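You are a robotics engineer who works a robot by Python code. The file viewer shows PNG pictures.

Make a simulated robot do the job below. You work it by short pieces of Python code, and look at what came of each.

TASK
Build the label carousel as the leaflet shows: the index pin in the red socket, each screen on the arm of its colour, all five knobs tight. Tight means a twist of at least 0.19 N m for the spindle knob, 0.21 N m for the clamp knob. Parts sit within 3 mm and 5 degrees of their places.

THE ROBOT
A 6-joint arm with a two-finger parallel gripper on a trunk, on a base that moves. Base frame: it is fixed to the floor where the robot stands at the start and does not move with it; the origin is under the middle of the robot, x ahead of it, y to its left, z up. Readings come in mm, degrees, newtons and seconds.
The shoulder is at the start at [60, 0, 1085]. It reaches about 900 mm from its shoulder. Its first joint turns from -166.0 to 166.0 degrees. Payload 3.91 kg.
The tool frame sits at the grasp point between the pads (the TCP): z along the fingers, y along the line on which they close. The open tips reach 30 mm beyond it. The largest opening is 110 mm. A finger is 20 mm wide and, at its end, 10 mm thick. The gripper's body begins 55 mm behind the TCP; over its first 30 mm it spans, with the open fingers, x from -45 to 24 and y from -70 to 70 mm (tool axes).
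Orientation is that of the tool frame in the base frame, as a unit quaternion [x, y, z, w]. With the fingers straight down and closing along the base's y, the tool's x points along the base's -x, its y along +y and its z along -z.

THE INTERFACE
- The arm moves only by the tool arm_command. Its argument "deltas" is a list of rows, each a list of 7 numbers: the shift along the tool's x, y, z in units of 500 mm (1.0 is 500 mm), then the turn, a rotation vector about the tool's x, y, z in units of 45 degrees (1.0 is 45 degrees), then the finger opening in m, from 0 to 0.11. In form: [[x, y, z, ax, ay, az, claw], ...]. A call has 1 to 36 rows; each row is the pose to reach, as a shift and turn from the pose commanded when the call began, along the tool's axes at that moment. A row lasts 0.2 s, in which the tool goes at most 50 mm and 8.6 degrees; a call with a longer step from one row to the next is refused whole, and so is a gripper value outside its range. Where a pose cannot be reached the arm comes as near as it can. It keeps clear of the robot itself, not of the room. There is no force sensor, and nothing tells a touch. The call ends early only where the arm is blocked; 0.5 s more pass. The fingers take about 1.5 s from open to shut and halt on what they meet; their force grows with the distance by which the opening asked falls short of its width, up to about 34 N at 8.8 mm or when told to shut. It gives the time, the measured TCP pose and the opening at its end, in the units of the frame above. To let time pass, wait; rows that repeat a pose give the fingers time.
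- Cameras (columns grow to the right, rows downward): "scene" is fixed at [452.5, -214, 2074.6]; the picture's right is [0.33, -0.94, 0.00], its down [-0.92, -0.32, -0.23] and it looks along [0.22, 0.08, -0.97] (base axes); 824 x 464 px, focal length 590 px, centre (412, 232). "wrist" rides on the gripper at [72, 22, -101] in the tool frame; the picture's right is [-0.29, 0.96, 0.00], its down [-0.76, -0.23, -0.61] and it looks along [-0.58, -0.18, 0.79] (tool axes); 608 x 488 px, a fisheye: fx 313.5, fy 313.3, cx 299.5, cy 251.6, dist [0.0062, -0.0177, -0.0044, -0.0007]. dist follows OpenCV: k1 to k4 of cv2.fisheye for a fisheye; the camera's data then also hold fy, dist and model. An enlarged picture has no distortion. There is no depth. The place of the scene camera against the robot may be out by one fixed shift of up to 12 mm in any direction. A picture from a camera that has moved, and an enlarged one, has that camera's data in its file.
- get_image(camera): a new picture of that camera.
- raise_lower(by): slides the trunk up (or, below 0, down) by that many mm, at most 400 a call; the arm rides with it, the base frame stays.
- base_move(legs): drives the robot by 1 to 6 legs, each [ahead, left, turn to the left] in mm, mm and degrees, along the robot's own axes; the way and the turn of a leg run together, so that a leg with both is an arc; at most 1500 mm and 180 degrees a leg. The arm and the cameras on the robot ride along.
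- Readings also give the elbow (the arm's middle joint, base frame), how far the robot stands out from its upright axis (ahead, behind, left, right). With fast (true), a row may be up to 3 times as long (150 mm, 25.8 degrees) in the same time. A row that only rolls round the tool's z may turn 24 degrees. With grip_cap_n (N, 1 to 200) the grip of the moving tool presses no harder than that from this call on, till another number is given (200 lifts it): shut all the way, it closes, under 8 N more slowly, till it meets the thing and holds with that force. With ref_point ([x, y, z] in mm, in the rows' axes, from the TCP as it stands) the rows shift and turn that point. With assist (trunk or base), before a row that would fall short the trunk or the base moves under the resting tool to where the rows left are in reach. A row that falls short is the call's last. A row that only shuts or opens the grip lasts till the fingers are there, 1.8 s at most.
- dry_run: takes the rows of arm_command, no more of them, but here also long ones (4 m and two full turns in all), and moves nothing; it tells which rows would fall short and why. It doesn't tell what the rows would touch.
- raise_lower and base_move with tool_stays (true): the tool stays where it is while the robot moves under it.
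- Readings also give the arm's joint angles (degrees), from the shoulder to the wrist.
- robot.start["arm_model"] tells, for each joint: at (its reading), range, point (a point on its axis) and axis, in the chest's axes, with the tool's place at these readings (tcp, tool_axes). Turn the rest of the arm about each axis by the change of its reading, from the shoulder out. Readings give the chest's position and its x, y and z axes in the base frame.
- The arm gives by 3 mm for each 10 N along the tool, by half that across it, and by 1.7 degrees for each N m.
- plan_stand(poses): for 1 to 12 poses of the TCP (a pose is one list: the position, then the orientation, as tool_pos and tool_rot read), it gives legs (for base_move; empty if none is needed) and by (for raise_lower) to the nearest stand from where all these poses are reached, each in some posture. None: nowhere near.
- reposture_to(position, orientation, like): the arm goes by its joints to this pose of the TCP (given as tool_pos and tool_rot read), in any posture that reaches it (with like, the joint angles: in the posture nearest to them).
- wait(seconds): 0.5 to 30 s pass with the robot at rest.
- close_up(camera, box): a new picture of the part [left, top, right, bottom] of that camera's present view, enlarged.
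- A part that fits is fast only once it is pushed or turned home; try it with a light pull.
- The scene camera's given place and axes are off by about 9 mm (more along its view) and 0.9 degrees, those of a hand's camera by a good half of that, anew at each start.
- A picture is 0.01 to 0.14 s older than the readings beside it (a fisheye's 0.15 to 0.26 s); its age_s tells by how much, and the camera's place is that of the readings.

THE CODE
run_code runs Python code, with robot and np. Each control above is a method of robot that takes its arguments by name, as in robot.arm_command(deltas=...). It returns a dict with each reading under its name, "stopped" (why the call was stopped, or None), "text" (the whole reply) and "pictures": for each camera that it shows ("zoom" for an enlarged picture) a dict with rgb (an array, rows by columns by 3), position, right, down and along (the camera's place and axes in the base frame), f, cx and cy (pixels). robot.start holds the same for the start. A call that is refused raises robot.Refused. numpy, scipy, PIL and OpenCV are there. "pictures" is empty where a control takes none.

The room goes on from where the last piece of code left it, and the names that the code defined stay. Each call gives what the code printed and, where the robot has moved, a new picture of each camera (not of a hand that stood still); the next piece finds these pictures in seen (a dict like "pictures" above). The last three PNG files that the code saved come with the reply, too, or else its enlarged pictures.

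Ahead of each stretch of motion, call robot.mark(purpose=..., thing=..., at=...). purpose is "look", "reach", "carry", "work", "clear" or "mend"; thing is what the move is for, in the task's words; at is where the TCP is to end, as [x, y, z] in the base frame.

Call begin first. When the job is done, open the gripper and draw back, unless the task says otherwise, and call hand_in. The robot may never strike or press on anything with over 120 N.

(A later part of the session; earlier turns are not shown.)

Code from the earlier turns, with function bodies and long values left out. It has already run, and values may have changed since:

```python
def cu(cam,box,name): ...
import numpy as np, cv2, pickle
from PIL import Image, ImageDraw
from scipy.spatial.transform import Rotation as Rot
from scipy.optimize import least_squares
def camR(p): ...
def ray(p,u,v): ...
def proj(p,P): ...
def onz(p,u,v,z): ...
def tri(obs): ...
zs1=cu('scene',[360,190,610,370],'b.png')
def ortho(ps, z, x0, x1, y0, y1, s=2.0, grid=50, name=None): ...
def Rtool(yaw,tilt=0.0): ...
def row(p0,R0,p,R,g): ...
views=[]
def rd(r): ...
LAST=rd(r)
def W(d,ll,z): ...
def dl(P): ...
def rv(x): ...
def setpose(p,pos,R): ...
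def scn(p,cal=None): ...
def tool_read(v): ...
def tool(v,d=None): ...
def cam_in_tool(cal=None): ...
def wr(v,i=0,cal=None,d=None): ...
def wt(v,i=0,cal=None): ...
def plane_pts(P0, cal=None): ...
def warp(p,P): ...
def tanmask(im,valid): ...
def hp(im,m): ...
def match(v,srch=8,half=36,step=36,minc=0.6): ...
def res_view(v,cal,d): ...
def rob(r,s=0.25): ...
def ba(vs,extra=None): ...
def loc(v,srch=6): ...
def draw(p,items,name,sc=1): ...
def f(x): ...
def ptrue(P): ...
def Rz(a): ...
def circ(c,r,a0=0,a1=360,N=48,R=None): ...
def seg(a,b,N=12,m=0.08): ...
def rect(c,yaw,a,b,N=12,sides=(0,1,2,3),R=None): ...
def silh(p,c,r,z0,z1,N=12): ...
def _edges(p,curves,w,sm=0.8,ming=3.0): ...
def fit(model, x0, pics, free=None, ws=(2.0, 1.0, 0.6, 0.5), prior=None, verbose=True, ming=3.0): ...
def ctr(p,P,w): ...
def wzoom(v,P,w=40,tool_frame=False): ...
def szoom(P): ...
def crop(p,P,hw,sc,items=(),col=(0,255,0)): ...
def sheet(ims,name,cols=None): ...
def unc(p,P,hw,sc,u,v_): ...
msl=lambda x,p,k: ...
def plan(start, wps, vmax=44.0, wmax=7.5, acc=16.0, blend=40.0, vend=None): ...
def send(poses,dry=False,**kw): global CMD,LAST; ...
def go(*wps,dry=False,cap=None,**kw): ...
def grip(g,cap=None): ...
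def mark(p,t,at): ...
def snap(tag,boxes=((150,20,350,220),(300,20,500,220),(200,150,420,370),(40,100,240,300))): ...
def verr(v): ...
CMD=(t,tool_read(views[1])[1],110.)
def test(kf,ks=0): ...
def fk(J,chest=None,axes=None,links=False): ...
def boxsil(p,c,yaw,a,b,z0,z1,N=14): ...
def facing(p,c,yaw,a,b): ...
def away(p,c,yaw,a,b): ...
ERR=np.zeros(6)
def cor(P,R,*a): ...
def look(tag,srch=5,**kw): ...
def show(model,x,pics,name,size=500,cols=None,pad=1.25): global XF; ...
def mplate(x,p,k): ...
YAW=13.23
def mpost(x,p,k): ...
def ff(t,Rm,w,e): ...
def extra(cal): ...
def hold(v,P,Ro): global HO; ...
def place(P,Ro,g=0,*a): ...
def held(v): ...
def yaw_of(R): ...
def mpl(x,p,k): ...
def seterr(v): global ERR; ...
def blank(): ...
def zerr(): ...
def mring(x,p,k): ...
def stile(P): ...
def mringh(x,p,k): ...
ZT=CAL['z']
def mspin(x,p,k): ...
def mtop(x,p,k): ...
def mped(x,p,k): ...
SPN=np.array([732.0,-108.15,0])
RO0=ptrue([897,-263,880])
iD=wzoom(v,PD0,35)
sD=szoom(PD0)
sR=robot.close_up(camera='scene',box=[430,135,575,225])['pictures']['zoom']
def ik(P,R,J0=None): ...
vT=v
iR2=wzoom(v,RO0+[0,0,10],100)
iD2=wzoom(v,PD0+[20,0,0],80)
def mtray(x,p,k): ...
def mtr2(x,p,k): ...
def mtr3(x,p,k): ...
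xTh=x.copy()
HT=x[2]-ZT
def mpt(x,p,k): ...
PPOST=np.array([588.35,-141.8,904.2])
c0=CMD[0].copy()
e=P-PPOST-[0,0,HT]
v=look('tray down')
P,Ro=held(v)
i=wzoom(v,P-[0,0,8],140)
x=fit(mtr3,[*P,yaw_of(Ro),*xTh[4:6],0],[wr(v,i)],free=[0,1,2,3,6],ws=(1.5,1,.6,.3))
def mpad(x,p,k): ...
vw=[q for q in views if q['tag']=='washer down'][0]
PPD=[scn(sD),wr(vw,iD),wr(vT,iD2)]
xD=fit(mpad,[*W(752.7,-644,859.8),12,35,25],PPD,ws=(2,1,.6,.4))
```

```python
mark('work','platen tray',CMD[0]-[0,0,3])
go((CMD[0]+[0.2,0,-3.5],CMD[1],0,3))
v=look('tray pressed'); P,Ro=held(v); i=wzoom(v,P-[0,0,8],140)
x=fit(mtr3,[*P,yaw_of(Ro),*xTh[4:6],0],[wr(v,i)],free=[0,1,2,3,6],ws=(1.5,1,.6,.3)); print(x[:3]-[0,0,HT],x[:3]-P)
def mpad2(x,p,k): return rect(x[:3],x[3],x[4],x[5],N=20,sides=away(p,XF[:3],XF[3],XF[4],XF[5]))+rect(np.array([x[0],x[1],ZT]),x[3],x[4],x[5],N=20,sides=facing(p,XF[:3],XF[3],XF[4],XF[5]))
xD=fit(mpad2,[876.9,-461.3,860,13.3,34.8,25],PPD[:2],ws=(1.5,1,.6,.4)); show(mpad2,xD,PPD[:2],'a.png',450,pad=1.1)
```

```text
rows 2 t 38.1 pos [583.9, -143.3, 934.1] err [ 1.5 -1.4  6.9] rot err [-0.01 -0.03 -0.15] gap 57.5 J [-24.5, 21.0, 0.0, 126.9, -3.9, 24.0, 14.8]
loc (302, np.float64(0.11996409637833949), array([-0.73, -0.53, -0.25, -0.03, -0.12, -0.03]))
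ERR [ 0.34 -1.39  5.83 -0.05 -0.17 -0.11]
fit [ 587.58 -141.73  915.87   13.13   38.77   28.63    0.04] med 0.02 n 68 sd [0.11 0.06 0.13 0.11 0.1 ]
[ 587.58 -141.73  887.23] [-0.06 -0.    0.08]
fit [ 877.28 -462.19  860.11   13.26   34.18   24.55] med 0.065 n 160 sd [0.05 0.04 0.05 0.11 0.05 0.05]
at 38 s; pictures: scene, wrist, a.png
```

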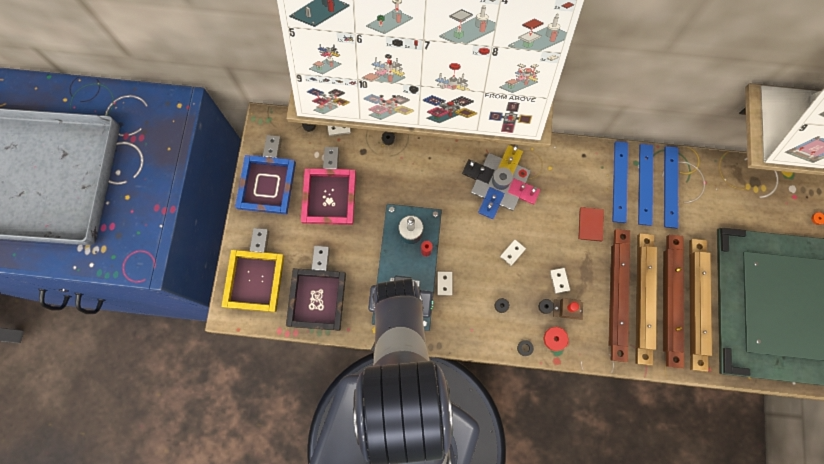

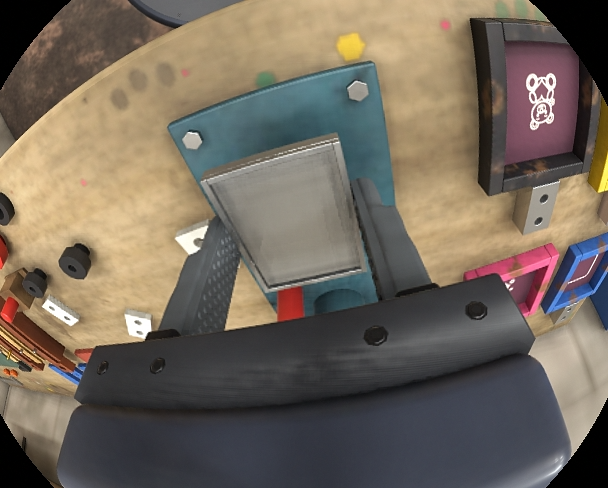

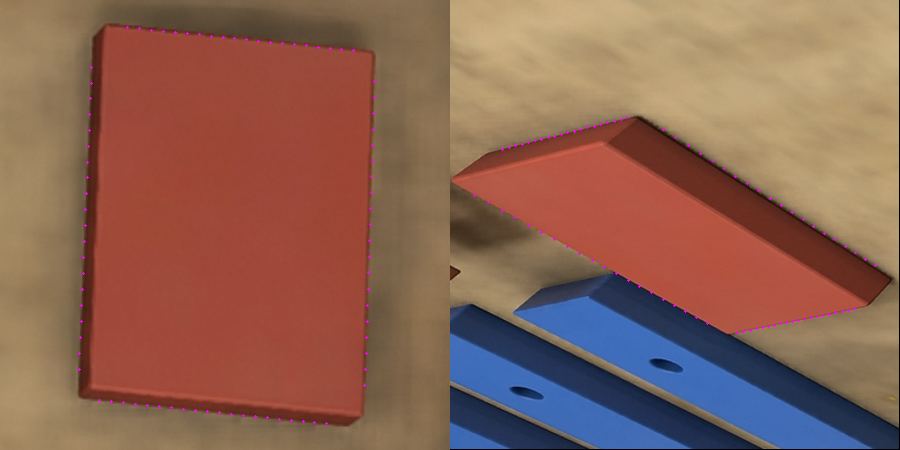

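```python
TRAY=x[:3].copy(); 
mark('clear','platen tray',CMD[0]+[0,0,50])
send([(CMD[0]+[0,0,4.5],CMD[1],0),(CMD[0]+[0,0,4.5],CMD[1],70)])
R=Rtool(13.26); Pg=np.array([xD[0],xD[1],ZT+3.5+30])
mark('reach','red pad',Pg); ERR[:3]=[-1,-1,-0.3]
go((CMD[0]+[0,0,45],CMD[1],70),(W(640,-470,985),Rtool(13.26,3),62),cor(Pg+[0,0,75],R,59),cor(Pg+[0,0,32],R,59),blend=50)
v=look('above pad',srch=6); i=wzoom(v,xD[:3],100)
PPD=[wr(v,i),scn(sD),wr(vw,iD)]
xD=fit(mpad2,xD,PPD,ws=(1.5,1,.6,.4)); show(mpad2,xD,PPD[:1],'a.png',600,pad=1.5)
sT2=szoom(TRAY); xs=fit(lambda x,p,k:mtr2(x,p,1),[*TRAY,13.2,38.7,28.6],[scn(sT2)],free=[0,1,3,4,5],ws=(1,.6,.4)); show(lambda x,p,k:mtr2(x,p,1),xs,[scn(sT2)],'b.png',500)
```

```text
rows 2 t 38.8 pos [582.6, -143.1, 931.7] err [ 0.2 -1.2  0. ] rot err [-0.13 -0.04 -0.16] gap 69.6 J [-24.4, 21.1, 0.0, 126.9, -3.9, 23.9, 14.8]
rows 14 t 42.6 pos [878.9, -463.0, 916.4] err [ 0.6 -1.8 -0.5] rot err [-0.1   0.1  -0.08] gap 59.4 J [20.5, 60.2, 0.0, 54.9, 0.0, 64.9, -33.5]
loc (129, np.float64(0.07633854678854846), array([-2.11,  0.75,  0.74,  0.06,  0.06,  0.08]))
ERR [-0.81 -0.67  0.16 -0.12  0.04 -0.07]
fit [ 877.23 -462.11  860.15   13.23   34.21   24.53] med 0.066 n 240 sd [0.04 0.04 0.05 0.09 0.03 0.04]
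fit [ 588.14 -141.83  915.87   13.2    38.79   28.7 ] med 0.013 n 80 sd [0.03 0.03 0.08 0.03 0.03]
at 43 s; pictures: scene, wrist, a.png, b.png
```

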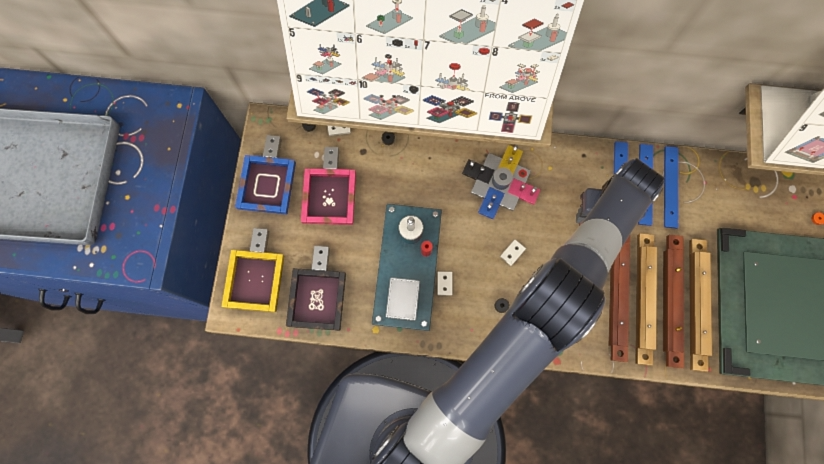

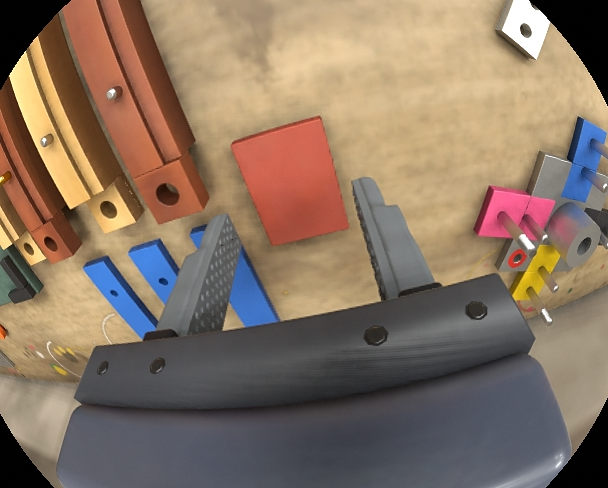

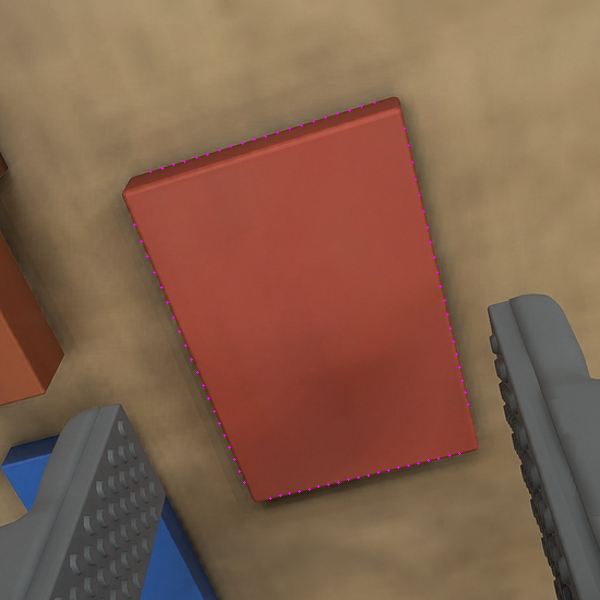

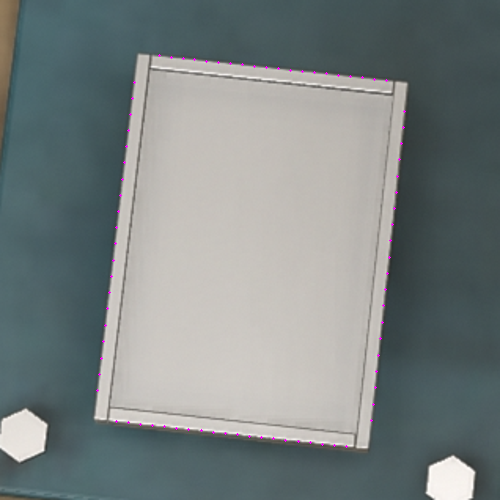

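```python
TRAY=np.array([588.1,-141.8,915.9])
bar=dl(onz(wr(v,0),209,208,ZT)); print('bar corner',bar,'bar side',dl(onz(wr(v,0),196,148,ZT)),'pad',dl(xD[:3]))
vD=v; iR3=wzoom(v,RO0+[0,0,15],80)
if bar[1]<dl(xD[:3])[1]-29-15-1:
    R=Rtool(xD[3]); Pg=np.array([xD[0],xD[1],ZT+3.3+30])
    go(cor(Pg+[0,0,12],R,58),cor(Pg,R,58,10))
    grip(0,cap=20)
    v=look('pad gripped'); i=wzoom(v,xD[:3],120)
    def mpadh(x,p,k):
        c=x[:3]; R=Rz(x[3])@rv([0,x[6],0]); T=lambda q: c+R@np.array(q,float); a,b=x[4],x[5]
        return [seg(T([-a,-b,-9]),T([-a,b,-9]),20),seg(T([a,-b,0]),T([a,b,0]),20),seg(T([-a,b,0]),T([-14,b,0]),10),seg(T([-a,-b,0]),T([-14,-b,0]),10),seg(T([18,-b,0]),T([a,-b,0]),8)]
    x=fit(mpadh,np.r_[xD,0],[wr(v,i)],free=[0,1,3],ws=(1.5,.8,.4,.3)); show(mpadh,x,[wr(v,i)],'a.png',600,pad=1.3); print(tool(v)[0])
```

```text
bar corner [ 754.79 -700.43  851.11] bar side [ 715.96 -691.73  851.11] pad [ 753.05 -644.98  860.15]
rows 3 t 43.8 pos [878.0, -464.4, 883.8] err [-0.  -3.  -0.5] rot err [-0.13  0.33 -0.05] gap 58.3 J [20.6, 63.1, 0.0, 55.2, -0.1, 61.7, -33.5]
rows 1 t 44.8 pos [877.8, -464.8, 883.9] err [-0.2 -3.4 -0.4] rot err [ 0.03 -0.   -0.05] gap 49.1 J [20.7, 63.1, 0.0, 55.4, 0.2, 61.5, -33.8]
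loc (96, np.float64(0.06793472004596879), array([-2.63,  1.88,  0.49, -0.06, -0.08,  0.08]))
ERR [-1.98 -0.97  0.54  0.05  0.01 -0.03]
fit [ 877.17 -461.76  860.15   13.25   34.21   24.53    0.  ] med 0.031 n 68 sd [0.04 0.06 0.12]
[ 876.06 -462.41  884.79]
at 45 s; pictures: scene, wrist, a.png
```

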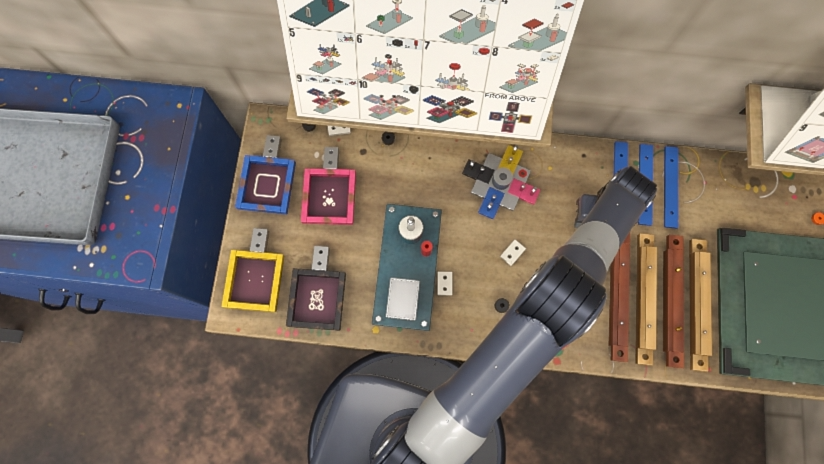

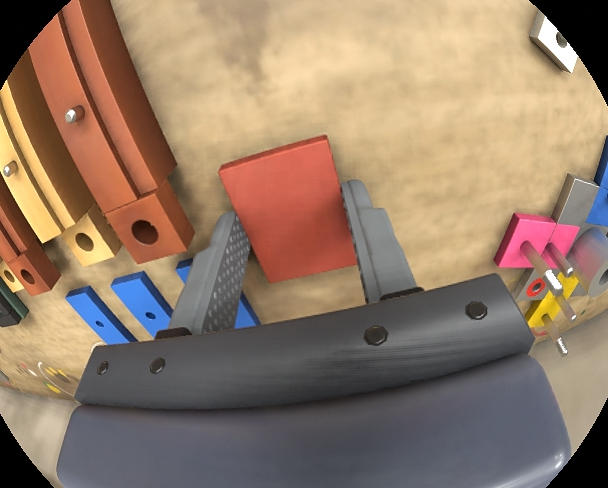

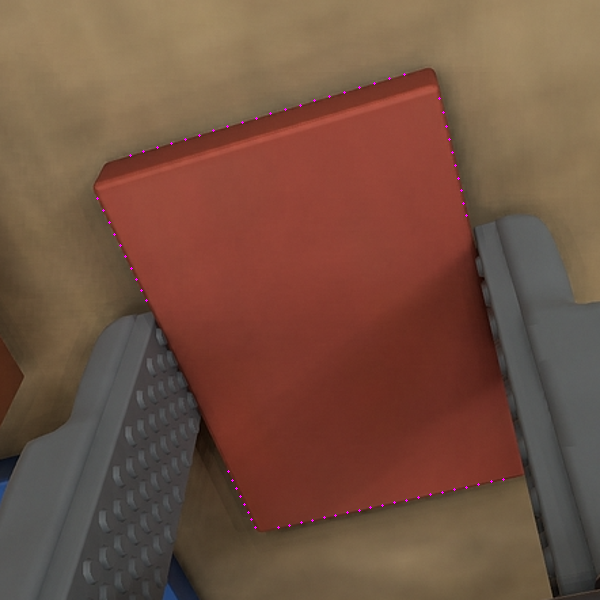

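```python
hold(v,x[:3],Rz(x[3])); xDh=x.copy(); HD=x[2]-ZT
ERR[:3]=[0.6,-1.4,1.0]
w=place(TRAY+[0,0,HD+3],Rz(YAW))
mark('carry','red pad',w[0]-[0,0,6]); R=CMD[1]
go((CMD[0]+[0,0,55],R,0),(W(640,-470,985),w[1],0),(w[0]+[0,-10,28],w[1],0),(w[0]+[0,0,8],w[1],0),w+(6,),blend=45)
v=look('pad over tray'); P,Ro=held(v); i=wzoom(v,P-[0,0,8],140)
x=fit(mpadh,[*P,yaw_of(Ro),*xDh[4:6],0],[wr(v,i)],free=[0,1,2,3,6],ws=(1,.6,.3)); print(P-TRAY-[0,0,HD],yaw_of(Ro),x[:3]-P)
def mtr4(x,p,k): return rect(x[:3],x[3],38.77-.3,28.63,sides=(2,))+rect(x[:3],x[3],38.77,28.63,sides=(1,3))
show(mtr4,np.r_[TRAY,YAW],[wr(v,i)],'a.png',650,pad=1.2)
```

```text
held at [-1.17  0.32 24.65]
rows 15 t 48.9 pos [587.0, -142.2, 951.7] err [ 0.6 -1.2  0.1] rot err [-0.12  0.09 -0.03] gap 49.1 J [-23.1, 20.5, 0.0, 120.4, 0.1, 38.9, 10.0]
loc (328, np.float64(0.11061087987810936), array([-0.54, -0.36, -0.1 , -0.01,  0.03,  0.02]))
ERR [ 0.02 -1.11  0.54 -0.17  0.02 -0.07]
fit [ 587.44 -141.43  927.94   13.12   34.21   24.53    0.08] med 0.01 n 68 sd [0.08 0.05 0.16 0.09 0.19]
[-0.54  0.25  2.54] 13.18749196722763 [-0.12  0.12  0.45]
at 49 s; pictures: scene, wrist, a.png
```

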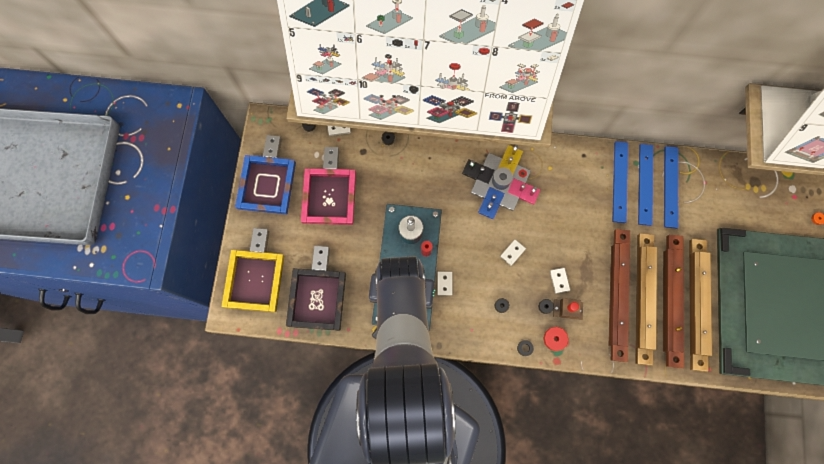

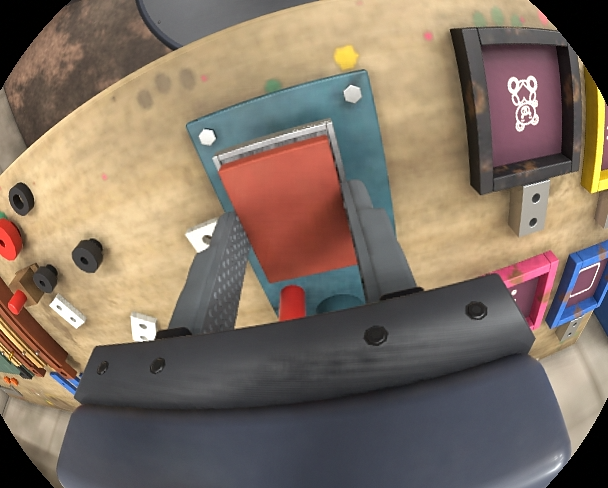

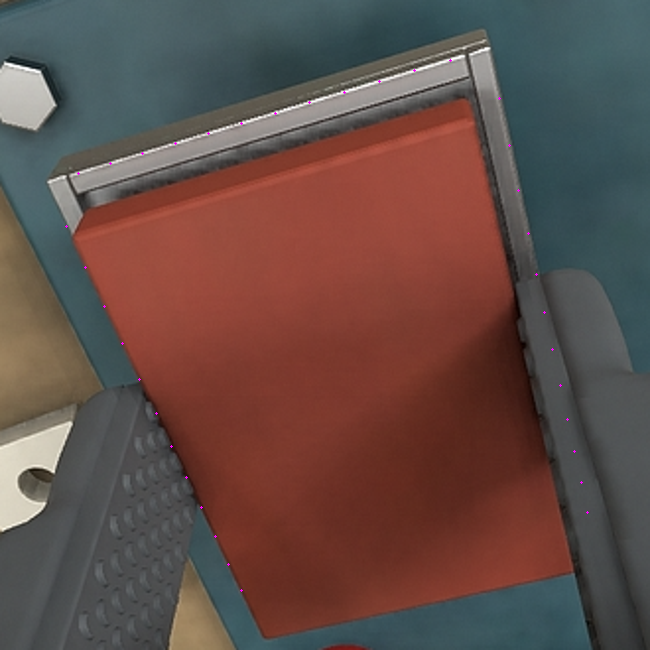

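```python
go((CMD[0]+[0.1,-0.2,-5.9],CMD[1],0,4))
v=look('pad down'); P,Ro=held(v); i=wzoom(v,P-[0,0,8],140)
x=fit(mpadh,[*P,yaw_of(Ro),*xDh[4:6],0],[wr(v,i)],free=[0,1,2,3,6],ws=(1,.6,.3)); print(x[:3]-TRAY-[0,0,HD],yaw_of(Ro),x[:3]-P)
Image.fromarray(v['pics'][i]['rgb']).save('a.png')
# rotor model
def mrot(x,p,k):
    c=np.array([x[0],x[1],0]); R=Rz(x[2]); T=lambda *q: c+R@np.array(q,float)
    cs=[circ(T(0,0,x[3]),x[4],N=48),circ(T(0,0,x[3]),x[5],N=32),circ(T(x[7],-x[7],x[6]),x[8],N=24),circ(T(x[7],-x[7],x[6]),x[9],N=20)]
    return cs
b=scn(sR); a=wr(vT,iR2)
print('hub',tri([(a,490,322),(scn(zs1),0,0)][:1]+[(b,*proj(b,RO0))]))
Image.fromarray(sR['rgb']).save('b.png'); Image.fromarray(vD['pics'][iR3]['rgb']).save('c.png')
```

```text
rows 2 t 49.6 pos [586.8, -142.0, 946.0] err [ 0.3 -0.8  0.3] rot err [-0.12  0.09 -0.03] gap 49.1 J [-23.1, 21.4, 0.0, 120.6, 0.2, 37.8, 10.0]
loc (319, np.float64(0.11860381671854725), array([ 0.73, -0.08,  1.08, -0.01,  0.01,  0.06]))
ERR [ 1.19 -1.09  1.99 -0.18  0.05 -0.1 ]
fit [ 588.7  -141.62  923.49   13.11   34.21   24.53    0.11] med 0.01 n 68 sd [0.07 0.05 0.16 0.09 0.19]
[ 0.6   0.18 -1.45] 13.165069957781425 [-0.12  0.1   0.46]
hub (array([ 901.91, -252.54,  887.15]), array([2.5, 2.5]))
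at 50 s; pictures: scene, wrist, a.png, b.png, c.png
```

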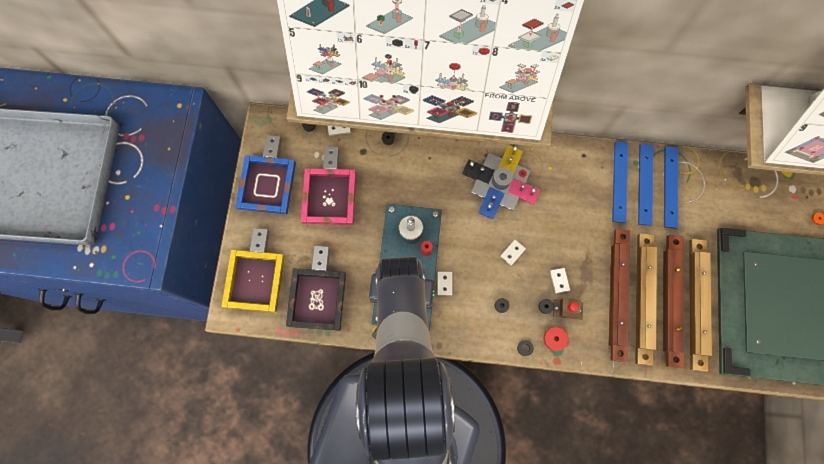

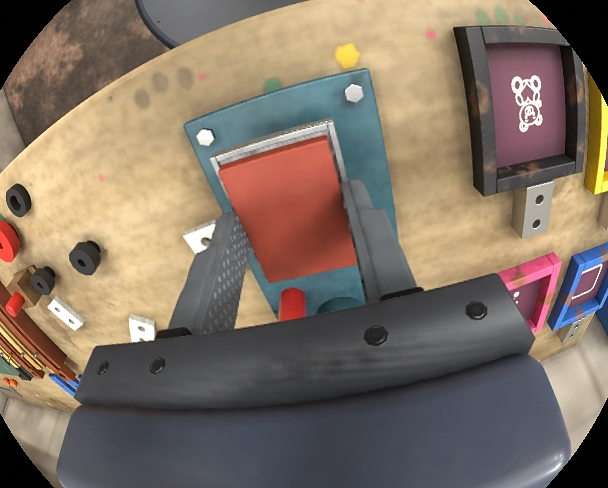

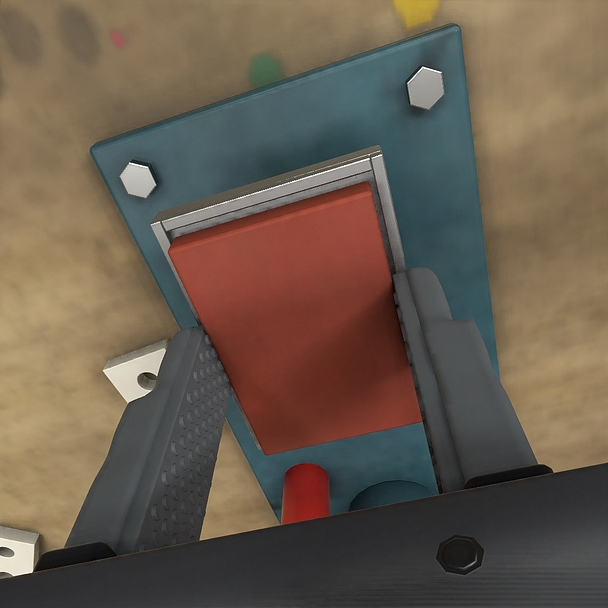

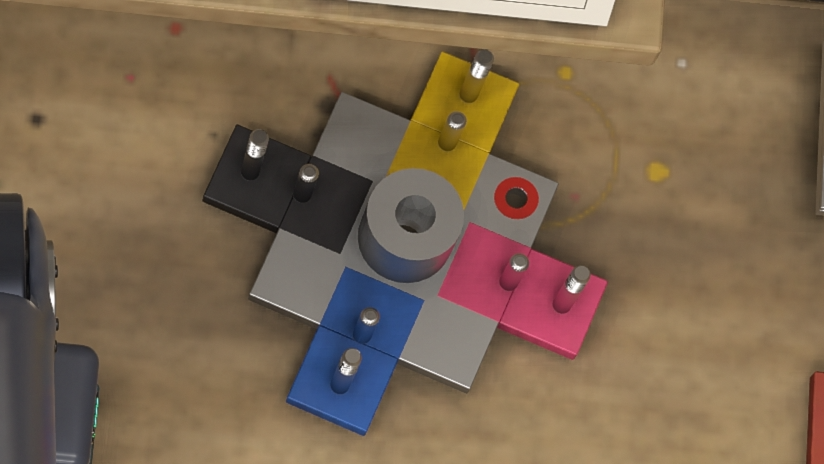

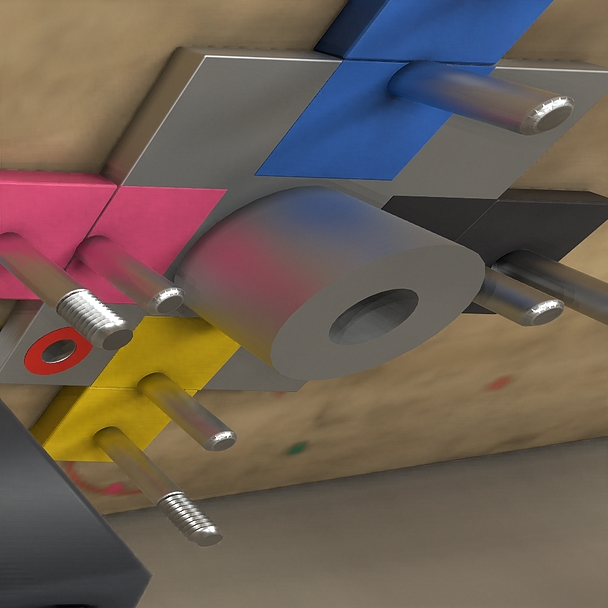

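```python
b=scn(sR); a=wr(vD,iR3); a2=wr(vT,iR2)
F={'hub':[(b,415,214),(a,374,317),(a2,489,323)],'red':[(b,516,198),(a,58,350),(a2,202,461)],
'y stud':[(b,484,58),(a,209,540),(a2,291,589)],'y pin':[(b,456,120),(a,224,442),(a2,319,514)],
'p stud':[(b,582,274),(a,118,339),(a2,294,296)],'p pin':[(b,519,262),(a,170,302),(a2,325,314)],
'b pin':[(b,369,316),(a,550,119)],'k pin':[(b,308,173),(a,543,316)],'corner':[(b,469,387),(a,205,55),(a2,407,1)]}
Q={}
for k,o in F.items():
    Q[k],e=tri(o); print(k,Q[k],Q[k][2]-ZT,e)
c=Q['hub']; 
for k in Q: d=Q[k]-c; print(k,np.hypot(*d[:2]).round(2),np.degrees(np.arctan2(d[1],d[0])).round(2))
def mrot(x,p,k):
    c=np.array([x[0],x[1],0]); R=Rz(x[2]); T=lambda *q: c+R@np.array(q,float)
    return [circ(T(0,0,x[3]),x[4],N=48),circ(T(0,0,x[3]),x[5],N=32),circ(T(x[7],-x[7],x[6]),x[8],N=24),circ(T(x[7],-x[7],x[6]),x[9],N=20)]
xR=fit(mrot,[c[0],c[1],-3.5,c[2],20,8.4,Q['red'][2],35.6,9,4.4],[b,a,a2],ws=(1.5,1,.6,.4)); show(mrot,xR,[b,a,a2],'a.png',450,pad=1.2)
print(dl(np.r_[xR[:2],0]))
```

```text
hub [ 904.62 -253.03  888.91] 37.80356624648232 [0.18 0.12 0.24]
red [ 937.05 -291.89  858.97] 7.860173608254968 [0.02 0.15 0.15]
y stud [ 975.03 -259.52  899.57] 48.46019052472036 [0.49 0.84 0.71]
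y pin [ 951.22 -256.75  885.42] 34.311545503223215 [0.34 0.37 0.64]
p stud [ 898.31 -323.49  900.84] 49.72587517231682 [0.11 0.03 0.1 ]
p pin [ 900.56 -299.2   885.39] 34.2820304249002 [0.12 0.11 0.22]
b pin [ 858.63 -248.47  884.99] 33.8801358184827 [0.33 0.33]
k pin [ 909.22 -206.34  884.86] 33.751843218521685 [0.46 0.46]
corner [ 851.57 -297.49  858.48] 7.368024745829871 [0.17 0.22 0.08]
hub 0.0 0.0
red 50.61 -50.16
y stud 70.7 -5.26
y pin 46.75 -4.56
p stud 70.74 -95.12
p pin 46.35 -95.03
b pin 46.22 174.34
k pin 46.92 84.38
corner 69.21 -140.04
fit [ 904.98 -252.96   -5.41  888.58   19.77    8.24  859.08   35.73    9.34    4.53] med 0.06 n 359 sd [0.04 0.05 0.11 0.04 0.03 0.04 0.1  0.05 0.05 0.05]
[ 826.45 -447.17    0.  ]
at 50 s; pictures: a.png
```

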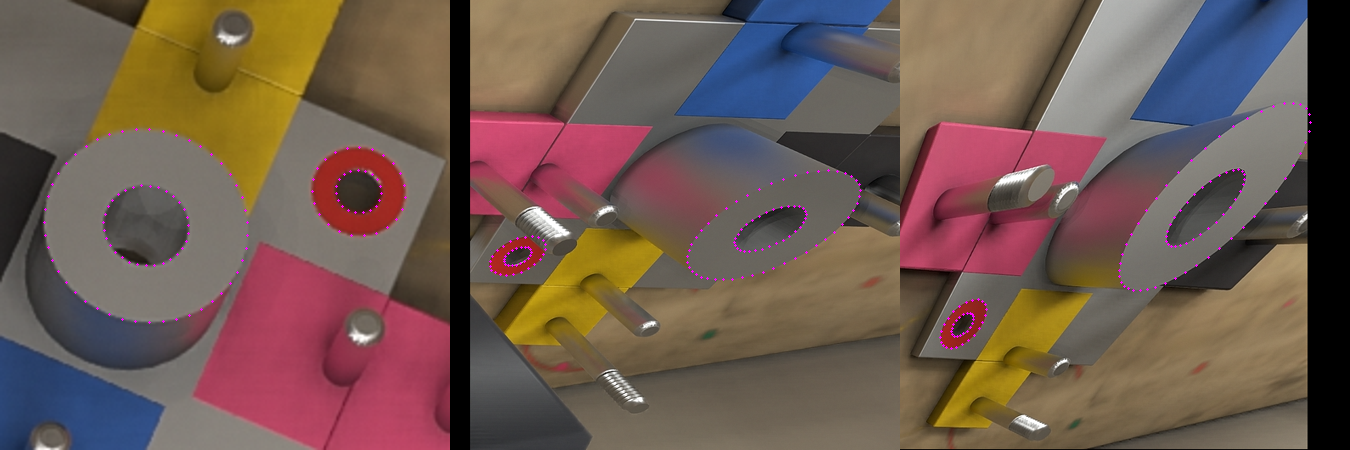

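```python
lib10=r'''
AM=robot.start['arm_model']
def fk(J,chest=None,axes=None,links=False):
    R=np.eye(3); t=np.zeros(3); pts=[]
    for q,q0,pt,ax in zip(J,AM['at'],AM['point'],AM['axis']):
        pt=np.array(pt); ax=np.array(ax); pts.append(R@pt+t)
        if not ax.any(): continue
        Rj=rv(ax/np.linalg.norm(ax)*(q-q0)); t=R@(pt-Rj@pt)+t; R=R@Rj
    P=R@np.array(AM['tcp'])+t; Rt=R@np.array(AM['tool_axes']).T
    if chest is not None:
        A=np.array(axes).T; P=A@P+chest; Rt=A@Rt; pts=[A@q+chest for q in pts]
    return (P,Rt,pts) if links else (P,Rt)
def ik(P,R,J0=None):
    J0=np.array(J0 if J0 is not None else LAST['joint angles'],float); idx=[0,1,3,4,5,6]
    ch=np.array(LAST['chest position']); ax=LAST['chest axes']
    def f(y):
        J=J0.copy(); J[idx]=y; p,r=fk(J,ch,ax); return np.r_[p-P,200*Rot.from_matrix(r@R.T).as_rotvec()]
    o=least_squares(f,J0[idx]); J=J0.copy(); J[idx]=o.x; return J,np.linalg.norm(o.fun)
def boxd(q,lo,hi): return np.linalg.norm(np.maximum(np.maximum(np.array(lo)-q,q-np.array(hi)),0),axis=-1)
def roomd(P):
    q=dl(P); d1=boxd(q,[801,-497,1115],[960,-37,1129])
    a=np.radians(19.6); u=(q[:,0]-806)*np.sin(a)+(q[:,2]-1134)*np.cos(a); w=(q[:,0]-806)*np.cos(a)-(q[:,2]-1134)*np.sin(a)
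    d2=boxd(np.c_[u,q[:,1],w],[0,-482,0],[340,-56,100])
    return np.minimum(np.minimum(d1,d2),950-q[:,0])
def handpts(g):
    B=lambda xs,ys,zs:[(x,y,z) for x in np.linspace(*xs,5) for y in np.linspace(*ys,7) for z in np.linspace(*zs,4)]
    return np.array(B((-45,28),(-62,62),(-125,-55))+B((-12,12),(-g/2-18,g/2+18),(-60,10))+B((-10,10),(-g/2-10,g/2+10),(10,30))+B((55,98),(0,48),(-130,-88)))
def clear(poses,step=1,show=True):
    J=None; out=[]; Js=[]
    for q in poses[::step]+[poses[-1]]:
        J,e=ik(q[0],q[1],J); P,R,pts=fk(J,np.array(LAST['chest position']),LAST['chest axes'],True); Js.append(J)
        H=q[0]+handpts(q[2])@q[1].T
        out.append([roomd(H).min(),roomd(seg(pts[5],pts[5]+90*R[:,2],8,0)).min()-42,roomd(pts[5][None]).min()-54,roomd(seg(pts[3],pts[5],14,0)).min()-46,roomd(pts[3][None]).min()-75,-e])
    out=np.array(out); Js=np.array(Js)
    if show: print('clear hand/neck/wrist/forearm/elbow/ikerr',out.min(0).round(0),'Jmin',Js.min(0).round(0),'Jmax',Js.max(0).round(0),'max step',abs(np.diff(Js,axis=0)).max(0).round(0))
    return out
'''
open('lib10.py','w').write(lib10); exec(lib10)
RY=-5.3; Rr=Rtool(RY+45,30); fw_=Rz(RY+45)@[1,0,0]
tip=np.array([xR[0],xR[1],ZT+17])+6*fw_; Pr=tip-30*Rr[:,2]
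ERR[:3]=[-1,-0.5,0]
c1=(CMD[0]+[-0.4,0,-0.8],CMD[1],60)
wps=[(CMD[0]+[0,0,40],CMD[1],60),(W(690,-440,995),Rtool(30,18),58),cor(Pr-85*Rr[:,2],Rr,56),cor(Pr-55*Rr[:,2],Rr,56)]
ps=plan(c1,wps,blend=50); o=clear(ps); clear(plan(wps[-1],[(Pr,Rr,56)]))
Rp=Rz(YAW-90-RY)@Rr; print(ik(SPN+[0,0,1000],Rp),ik(SPN+[0,0,945],Rp))
if o.min(0)[:5].min()>15:
    mark('clear','red pad',CMD[0]+[0,0,40]); send([c1])
    mark('reach','rotor',Pr); send(ps)
    v=look('before rotor',srch=6); i=wzoom(v,np.r_[xR[:2],ZT+20],120); Image.fromarray(v['pics'][i]['rgb']).save('a.png')
    sT2=szoom(TRAY); Image.fromarray(sT2['rgb']).save('b.png')
```

```text
clear hand/neck/wrist/forearm/elbow/ikerr [ 35.  43.  45.  53. 304.  -0.] Jmin [-23.  16.   0.  83.   0.  37. -80.] Jmax [ 12.  47.   0. 120.  40.  44.  10.] max step [ 6.  6.  0.  6.  9.  5. 12.]
clear hand/neck/wrist/forearm/elbow/ikerr [ 52.  43.  32.  40. 261.  -0.] Jmin [  8.  48.   0.  79.  40.  33. -81.] Jmax [ 10.  54.   0.  82.  43.  36. -80.] max step [1. 3. 0. 1. 1. 1. 1.]
(array([-31.65,  28.2 ,   0.  , 102.64, -41.26,  42.7 ,  93.02]), np.float64(2.861626032199273e-13)) (array([-31.66,  35.46,   0.  , 104.45, -49.08,  36.29, 103.13]), np.float64(1.3516695803130098e-10))
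rows 1 t 50.2 pos [587.9, -142.7, 945.7] err [ 1.8 -1.5  0.8] rot err [-0.12  0.09 -0.03] gap 60.0 J [-23.0, 21.6, 0.0, 120.8, 0.2, 37.5, 9.9]
rows 12 t 53.7 pos [878.9, -276.1, 941.9] err [ 1.  -0.3  0.2] rot err [ 0.06  0.11 -0.12] gap 56.3 J [10.4, 46.8, 0.0, 82.8, 39.9, 36.9, -79.6]
loc (326, np.float64(0.10681742838687569), array([-1.64, -1.02, -1.41,  0.06,  0.05,  0.02]))
ERR [-0.57 -1.33 -0.25  0.09 -0.02  0.07]
at 54 s; pictures: scene, wrist, a.png, b.png
```

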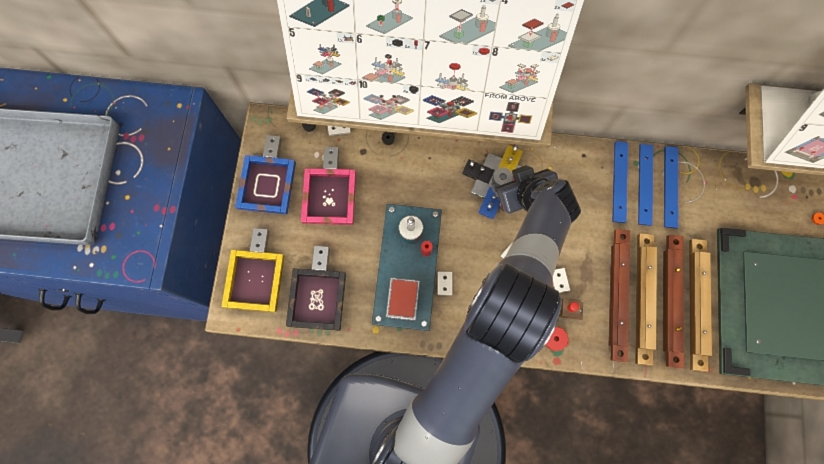

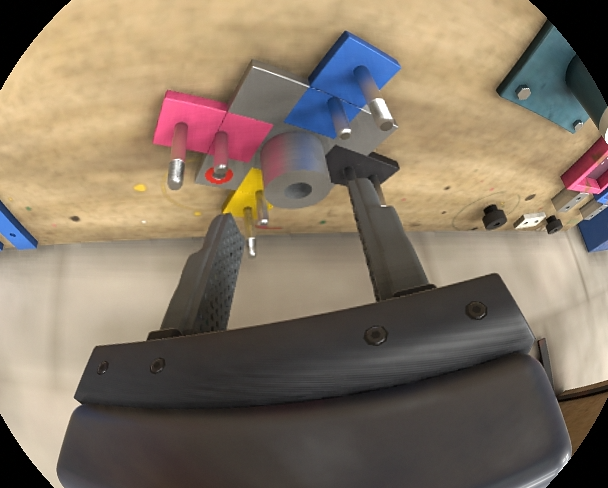

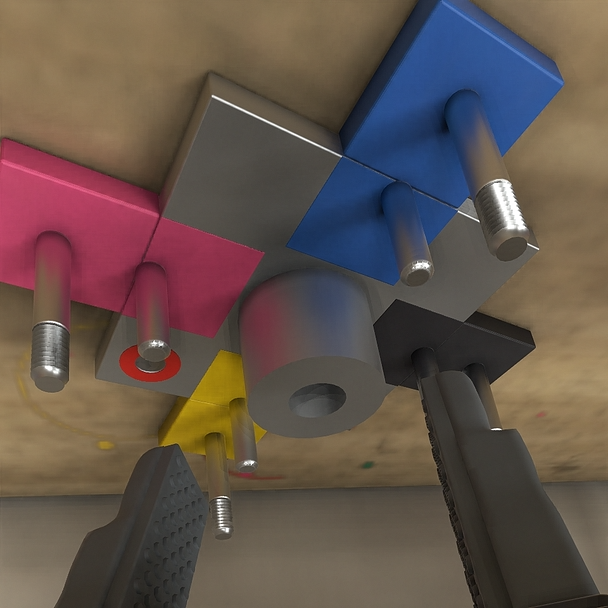

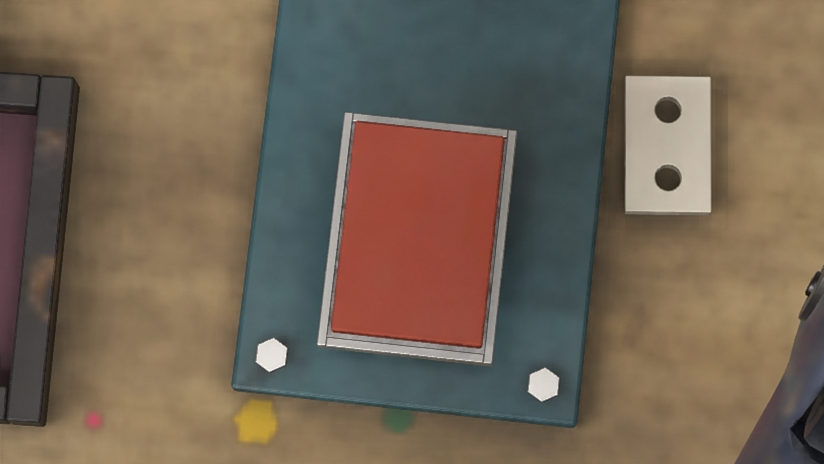

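```python
vR=v; iR4=i
KB0=ptrue([908,2,878]); KA0=ptrue([883,178,878]); SD0=ptrue([893,110,868])
iKB=wzoom(v,KB0,25); iSD=wzoom(v,SD0,22); iKA=wzoom(v,KA0,15)
vR['pics'].append(robot.close_up(camera='wrist',box=[520,320,608,440])['pictures']['zoom']); iLe=len(vR['pics'])-1
def mrot2(x,p,k):
    # x: cx,cy,yaw,z0(bottom),tiltx,tilty, hubH,hubR,holeR,plateH,idx,armL,armW,sq
    c=np.array([x[0],x[1],x[3]]); R=Rz(x[2])@rv([x[4],x[5],0]); T=lambda *q: c+R@np.array(q,float); h=x[9]
    cs=[circ(T(0,0,x[6]),x[7],N=40,R=R),circ(T(0,0,x[6]),x[8],N=28,R=R),circ(T(x[10],-x[10],h),9.34,N=20,R=R)]
    for a in range(4):
        Q_=Rz(90*a); U=lambda u,v_: T(*(Q_@[u,v_,h]))
        cs+=[seg(U(24,x[12]),U(x[13],x[12]),8),seg(U(24,-x[12]),U(x[13],-x[12]),8),seg(U(x[11],-x[12]),U(x[11],x[12]),8,0.1)]
    return cs
PR=[wr(v,i),scn(sR),wr(vD,iR3),wr(vT,iR2)]
xR2=fit(mrot2,[xR[0],xR[1],-5.3,ZT,0,0,37.5,19.8,8.3,7.9,35.7,83,17.8,49],PR,free=[0,1,2,6,7,8,9,10,11,12],ws=(1.2,.8,.5,.4)); show(mrot2,xR2,PR[:2],'a.png',700,pad=1.0)
sheet([Image.fromarray(vR['pics'][k]['rgb']) for k in(iKB,iSD,iLe)],'b.png')
```

```text
fit [ 904.92 -252.99   -5.13  851.11    0.      0.     37.54   19.77    8.24    7.73   35.72   83.86   17.82   49.  ] med 0.081 n 624 sd [0.03 0.03 0.04 0.04 0.04 0.04 0.05 0.06 0.05 0.03]
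at 54 s; pictures: a.png, b.png
```

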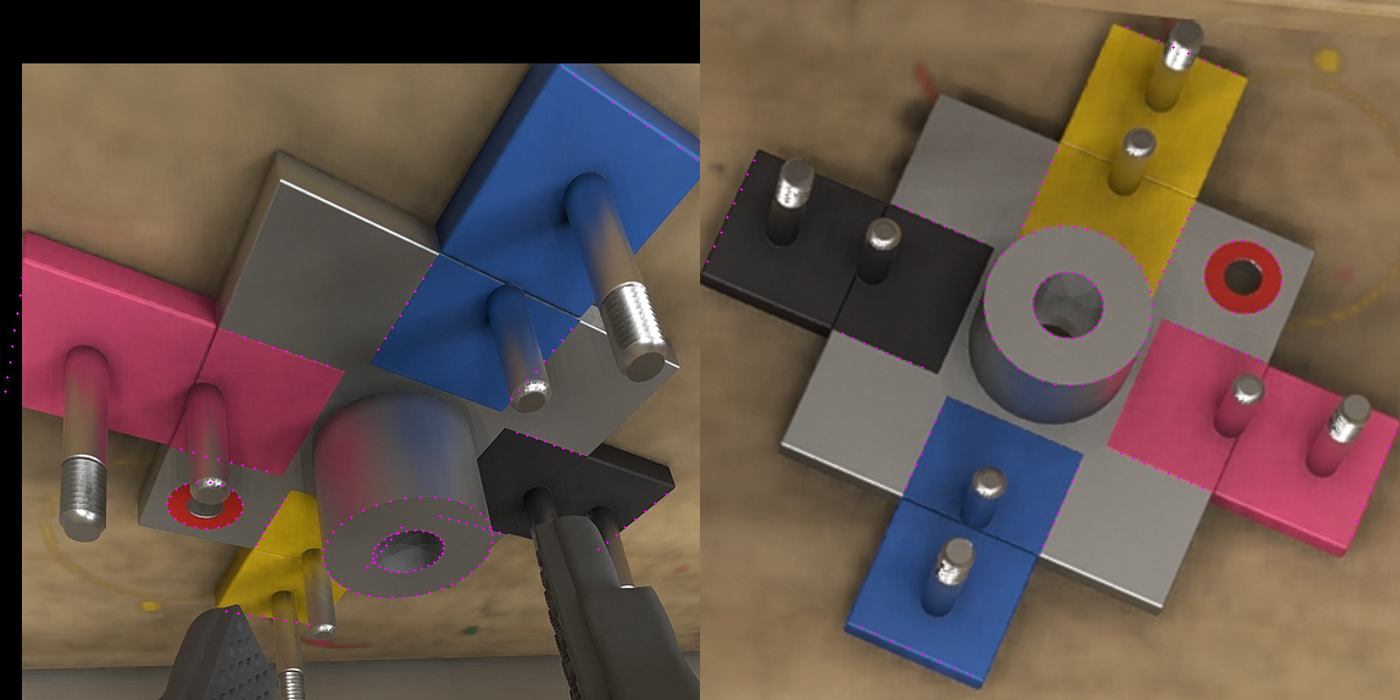

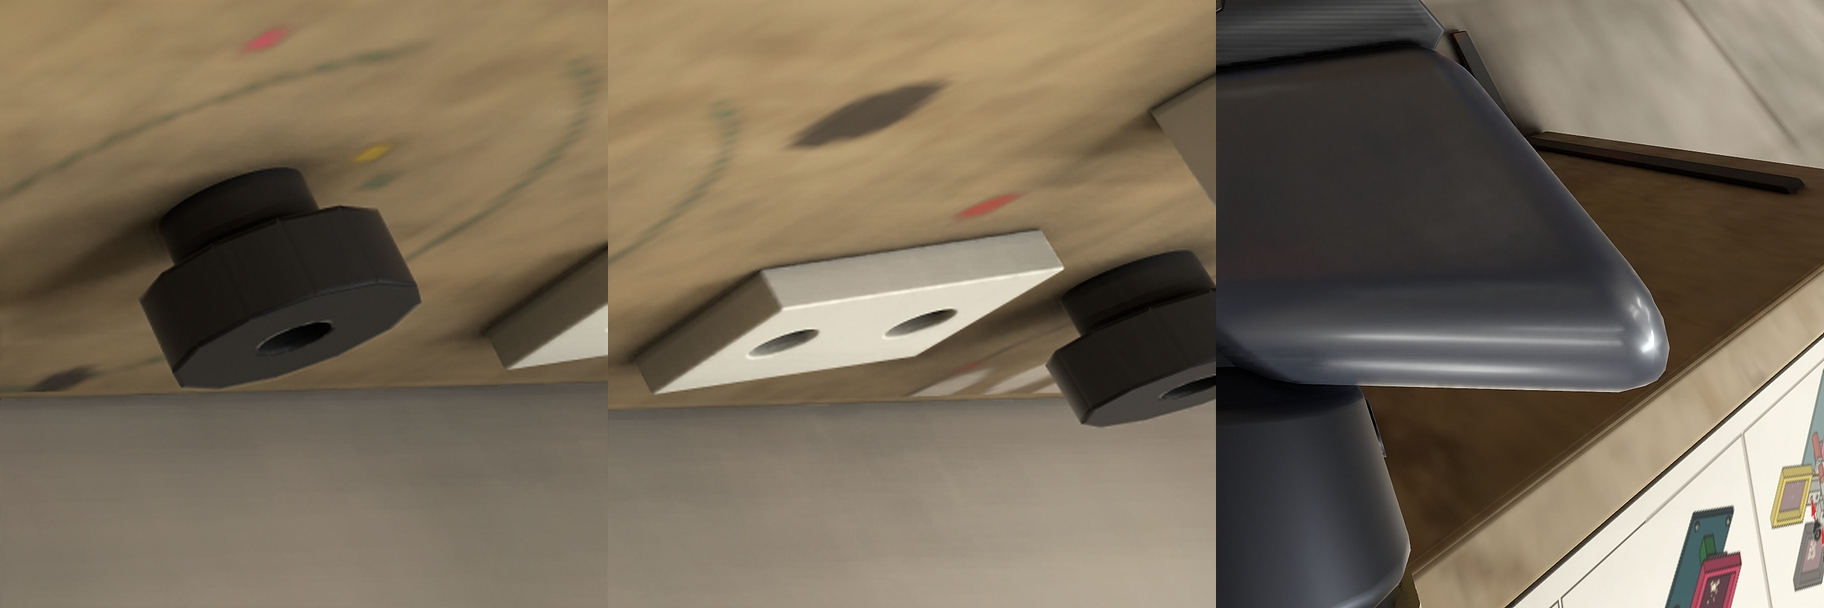

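```python
RY=xR2[2]; Rr=Rtool(RY+45,30); fw_=Rz(RY+45)@[1,0,0]
tip=np.array([xR2[0],xR2[1],ZT+17.5])+6*fw_; Pr=tip-30*Rr[:,2]
go(cor(Pr-20*Rr[:,2],Rr,54),cor(Pr,Rr,54,14))
grip(0,cap=200)
v=look('rotor gripped',srch=6); i=wzoom(v,np.r_[xR2[:2],ZT+12],175)
def mroth(x,p,k):
    c=np.array([x[0],x[1],x[3]]); R=Rz(x[2])@rv([x[4],x[5],0]); T=lambda *q: c+R@np.array(q,float); h=x[9]
    cs=[circ(T(0,0,x[6]),x[7],180,270,N=12,R=R),circ(T(0,0,x[6]),x[7],10,90,N=12,R=R),circ(T(0,0,x[6]),x[8],N=28,R=R)]
    w=x[12]
    cs+=[seg(T(-w,-24,h),T(-w,-47,h),10),seg(T(-24,-w,h),T(-47,-w,h),10),seg(T(-49,-w-2,0),T(-49,-49,0),10),seg(T(-w-2,-49,0),T(-49,-49,0),10),
         seg(T(-w,-53,0),T(-w,-83,0),10),seg(T(-53,-w,0),T(-83,-w,0),10),seg(T(-w,-22,h),T(-5,-22,h),6),seg(T(-22,-w,h),T(-22,-5,h),6)]
    return cs
x=fit(mroth,xR2,[wr(v,i)],free=[0,1,2,13],ws=(1.5,.8,.4,.3)); show(mroth,x,[wr(v,i)],'a.png',800,pad=1.3)
x2=fit(mroth,x,[wr(v,i)],free=[0,1,2,3,4,5],ws=(.5,.4,.3))
```

```text
rows 4 t 55.0 pos [899.5, -259.0, 893.4] err [ 0.9 -1.6 -1.4] rot err [ 0.08  0.2  -0.01] gap 54.3 J [8.0, 53.9, 0.0, 79.0, 42.6, 33.3, -80.9]
rows 1 t 56.0 pos [899.5, -259.3, 893.5] err [ 0.9 -1.9 -1.3] rot err [-0.02  0.16 -0.04] gap 38.5 J [8.0, 53.8, 0.0, 79.0, 42.3, 33.3, -80.8]
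loc (204, np.float64(0.12318624812476742), array([-2.67, -0.73,  1.36,  0.09, -0.01,  0.04]))
ERR [-1.69 -1.62  1.08  0.02  0.11 -0.07]
fit [ 904.86 -252.16   -5.03  851.11    0.      0.     37.54   19.77    8.24    7.73   35.72   83.86   17.82   49.  ] med 0.075 n 117 sd [0.08 0.1  0.12 0.  ]
fit [ 904.53 -252.87   -5.53  851.36   -0.67   -0.2    37.54   19.77    8.24    7.73   35.72   83.86   17.82   49.  ] med 0.06 n 119 sd [0.24 0.25 0.31 0.14 0.29 0.36]
at 56 s; pictures: scene, wrist, a.png
```

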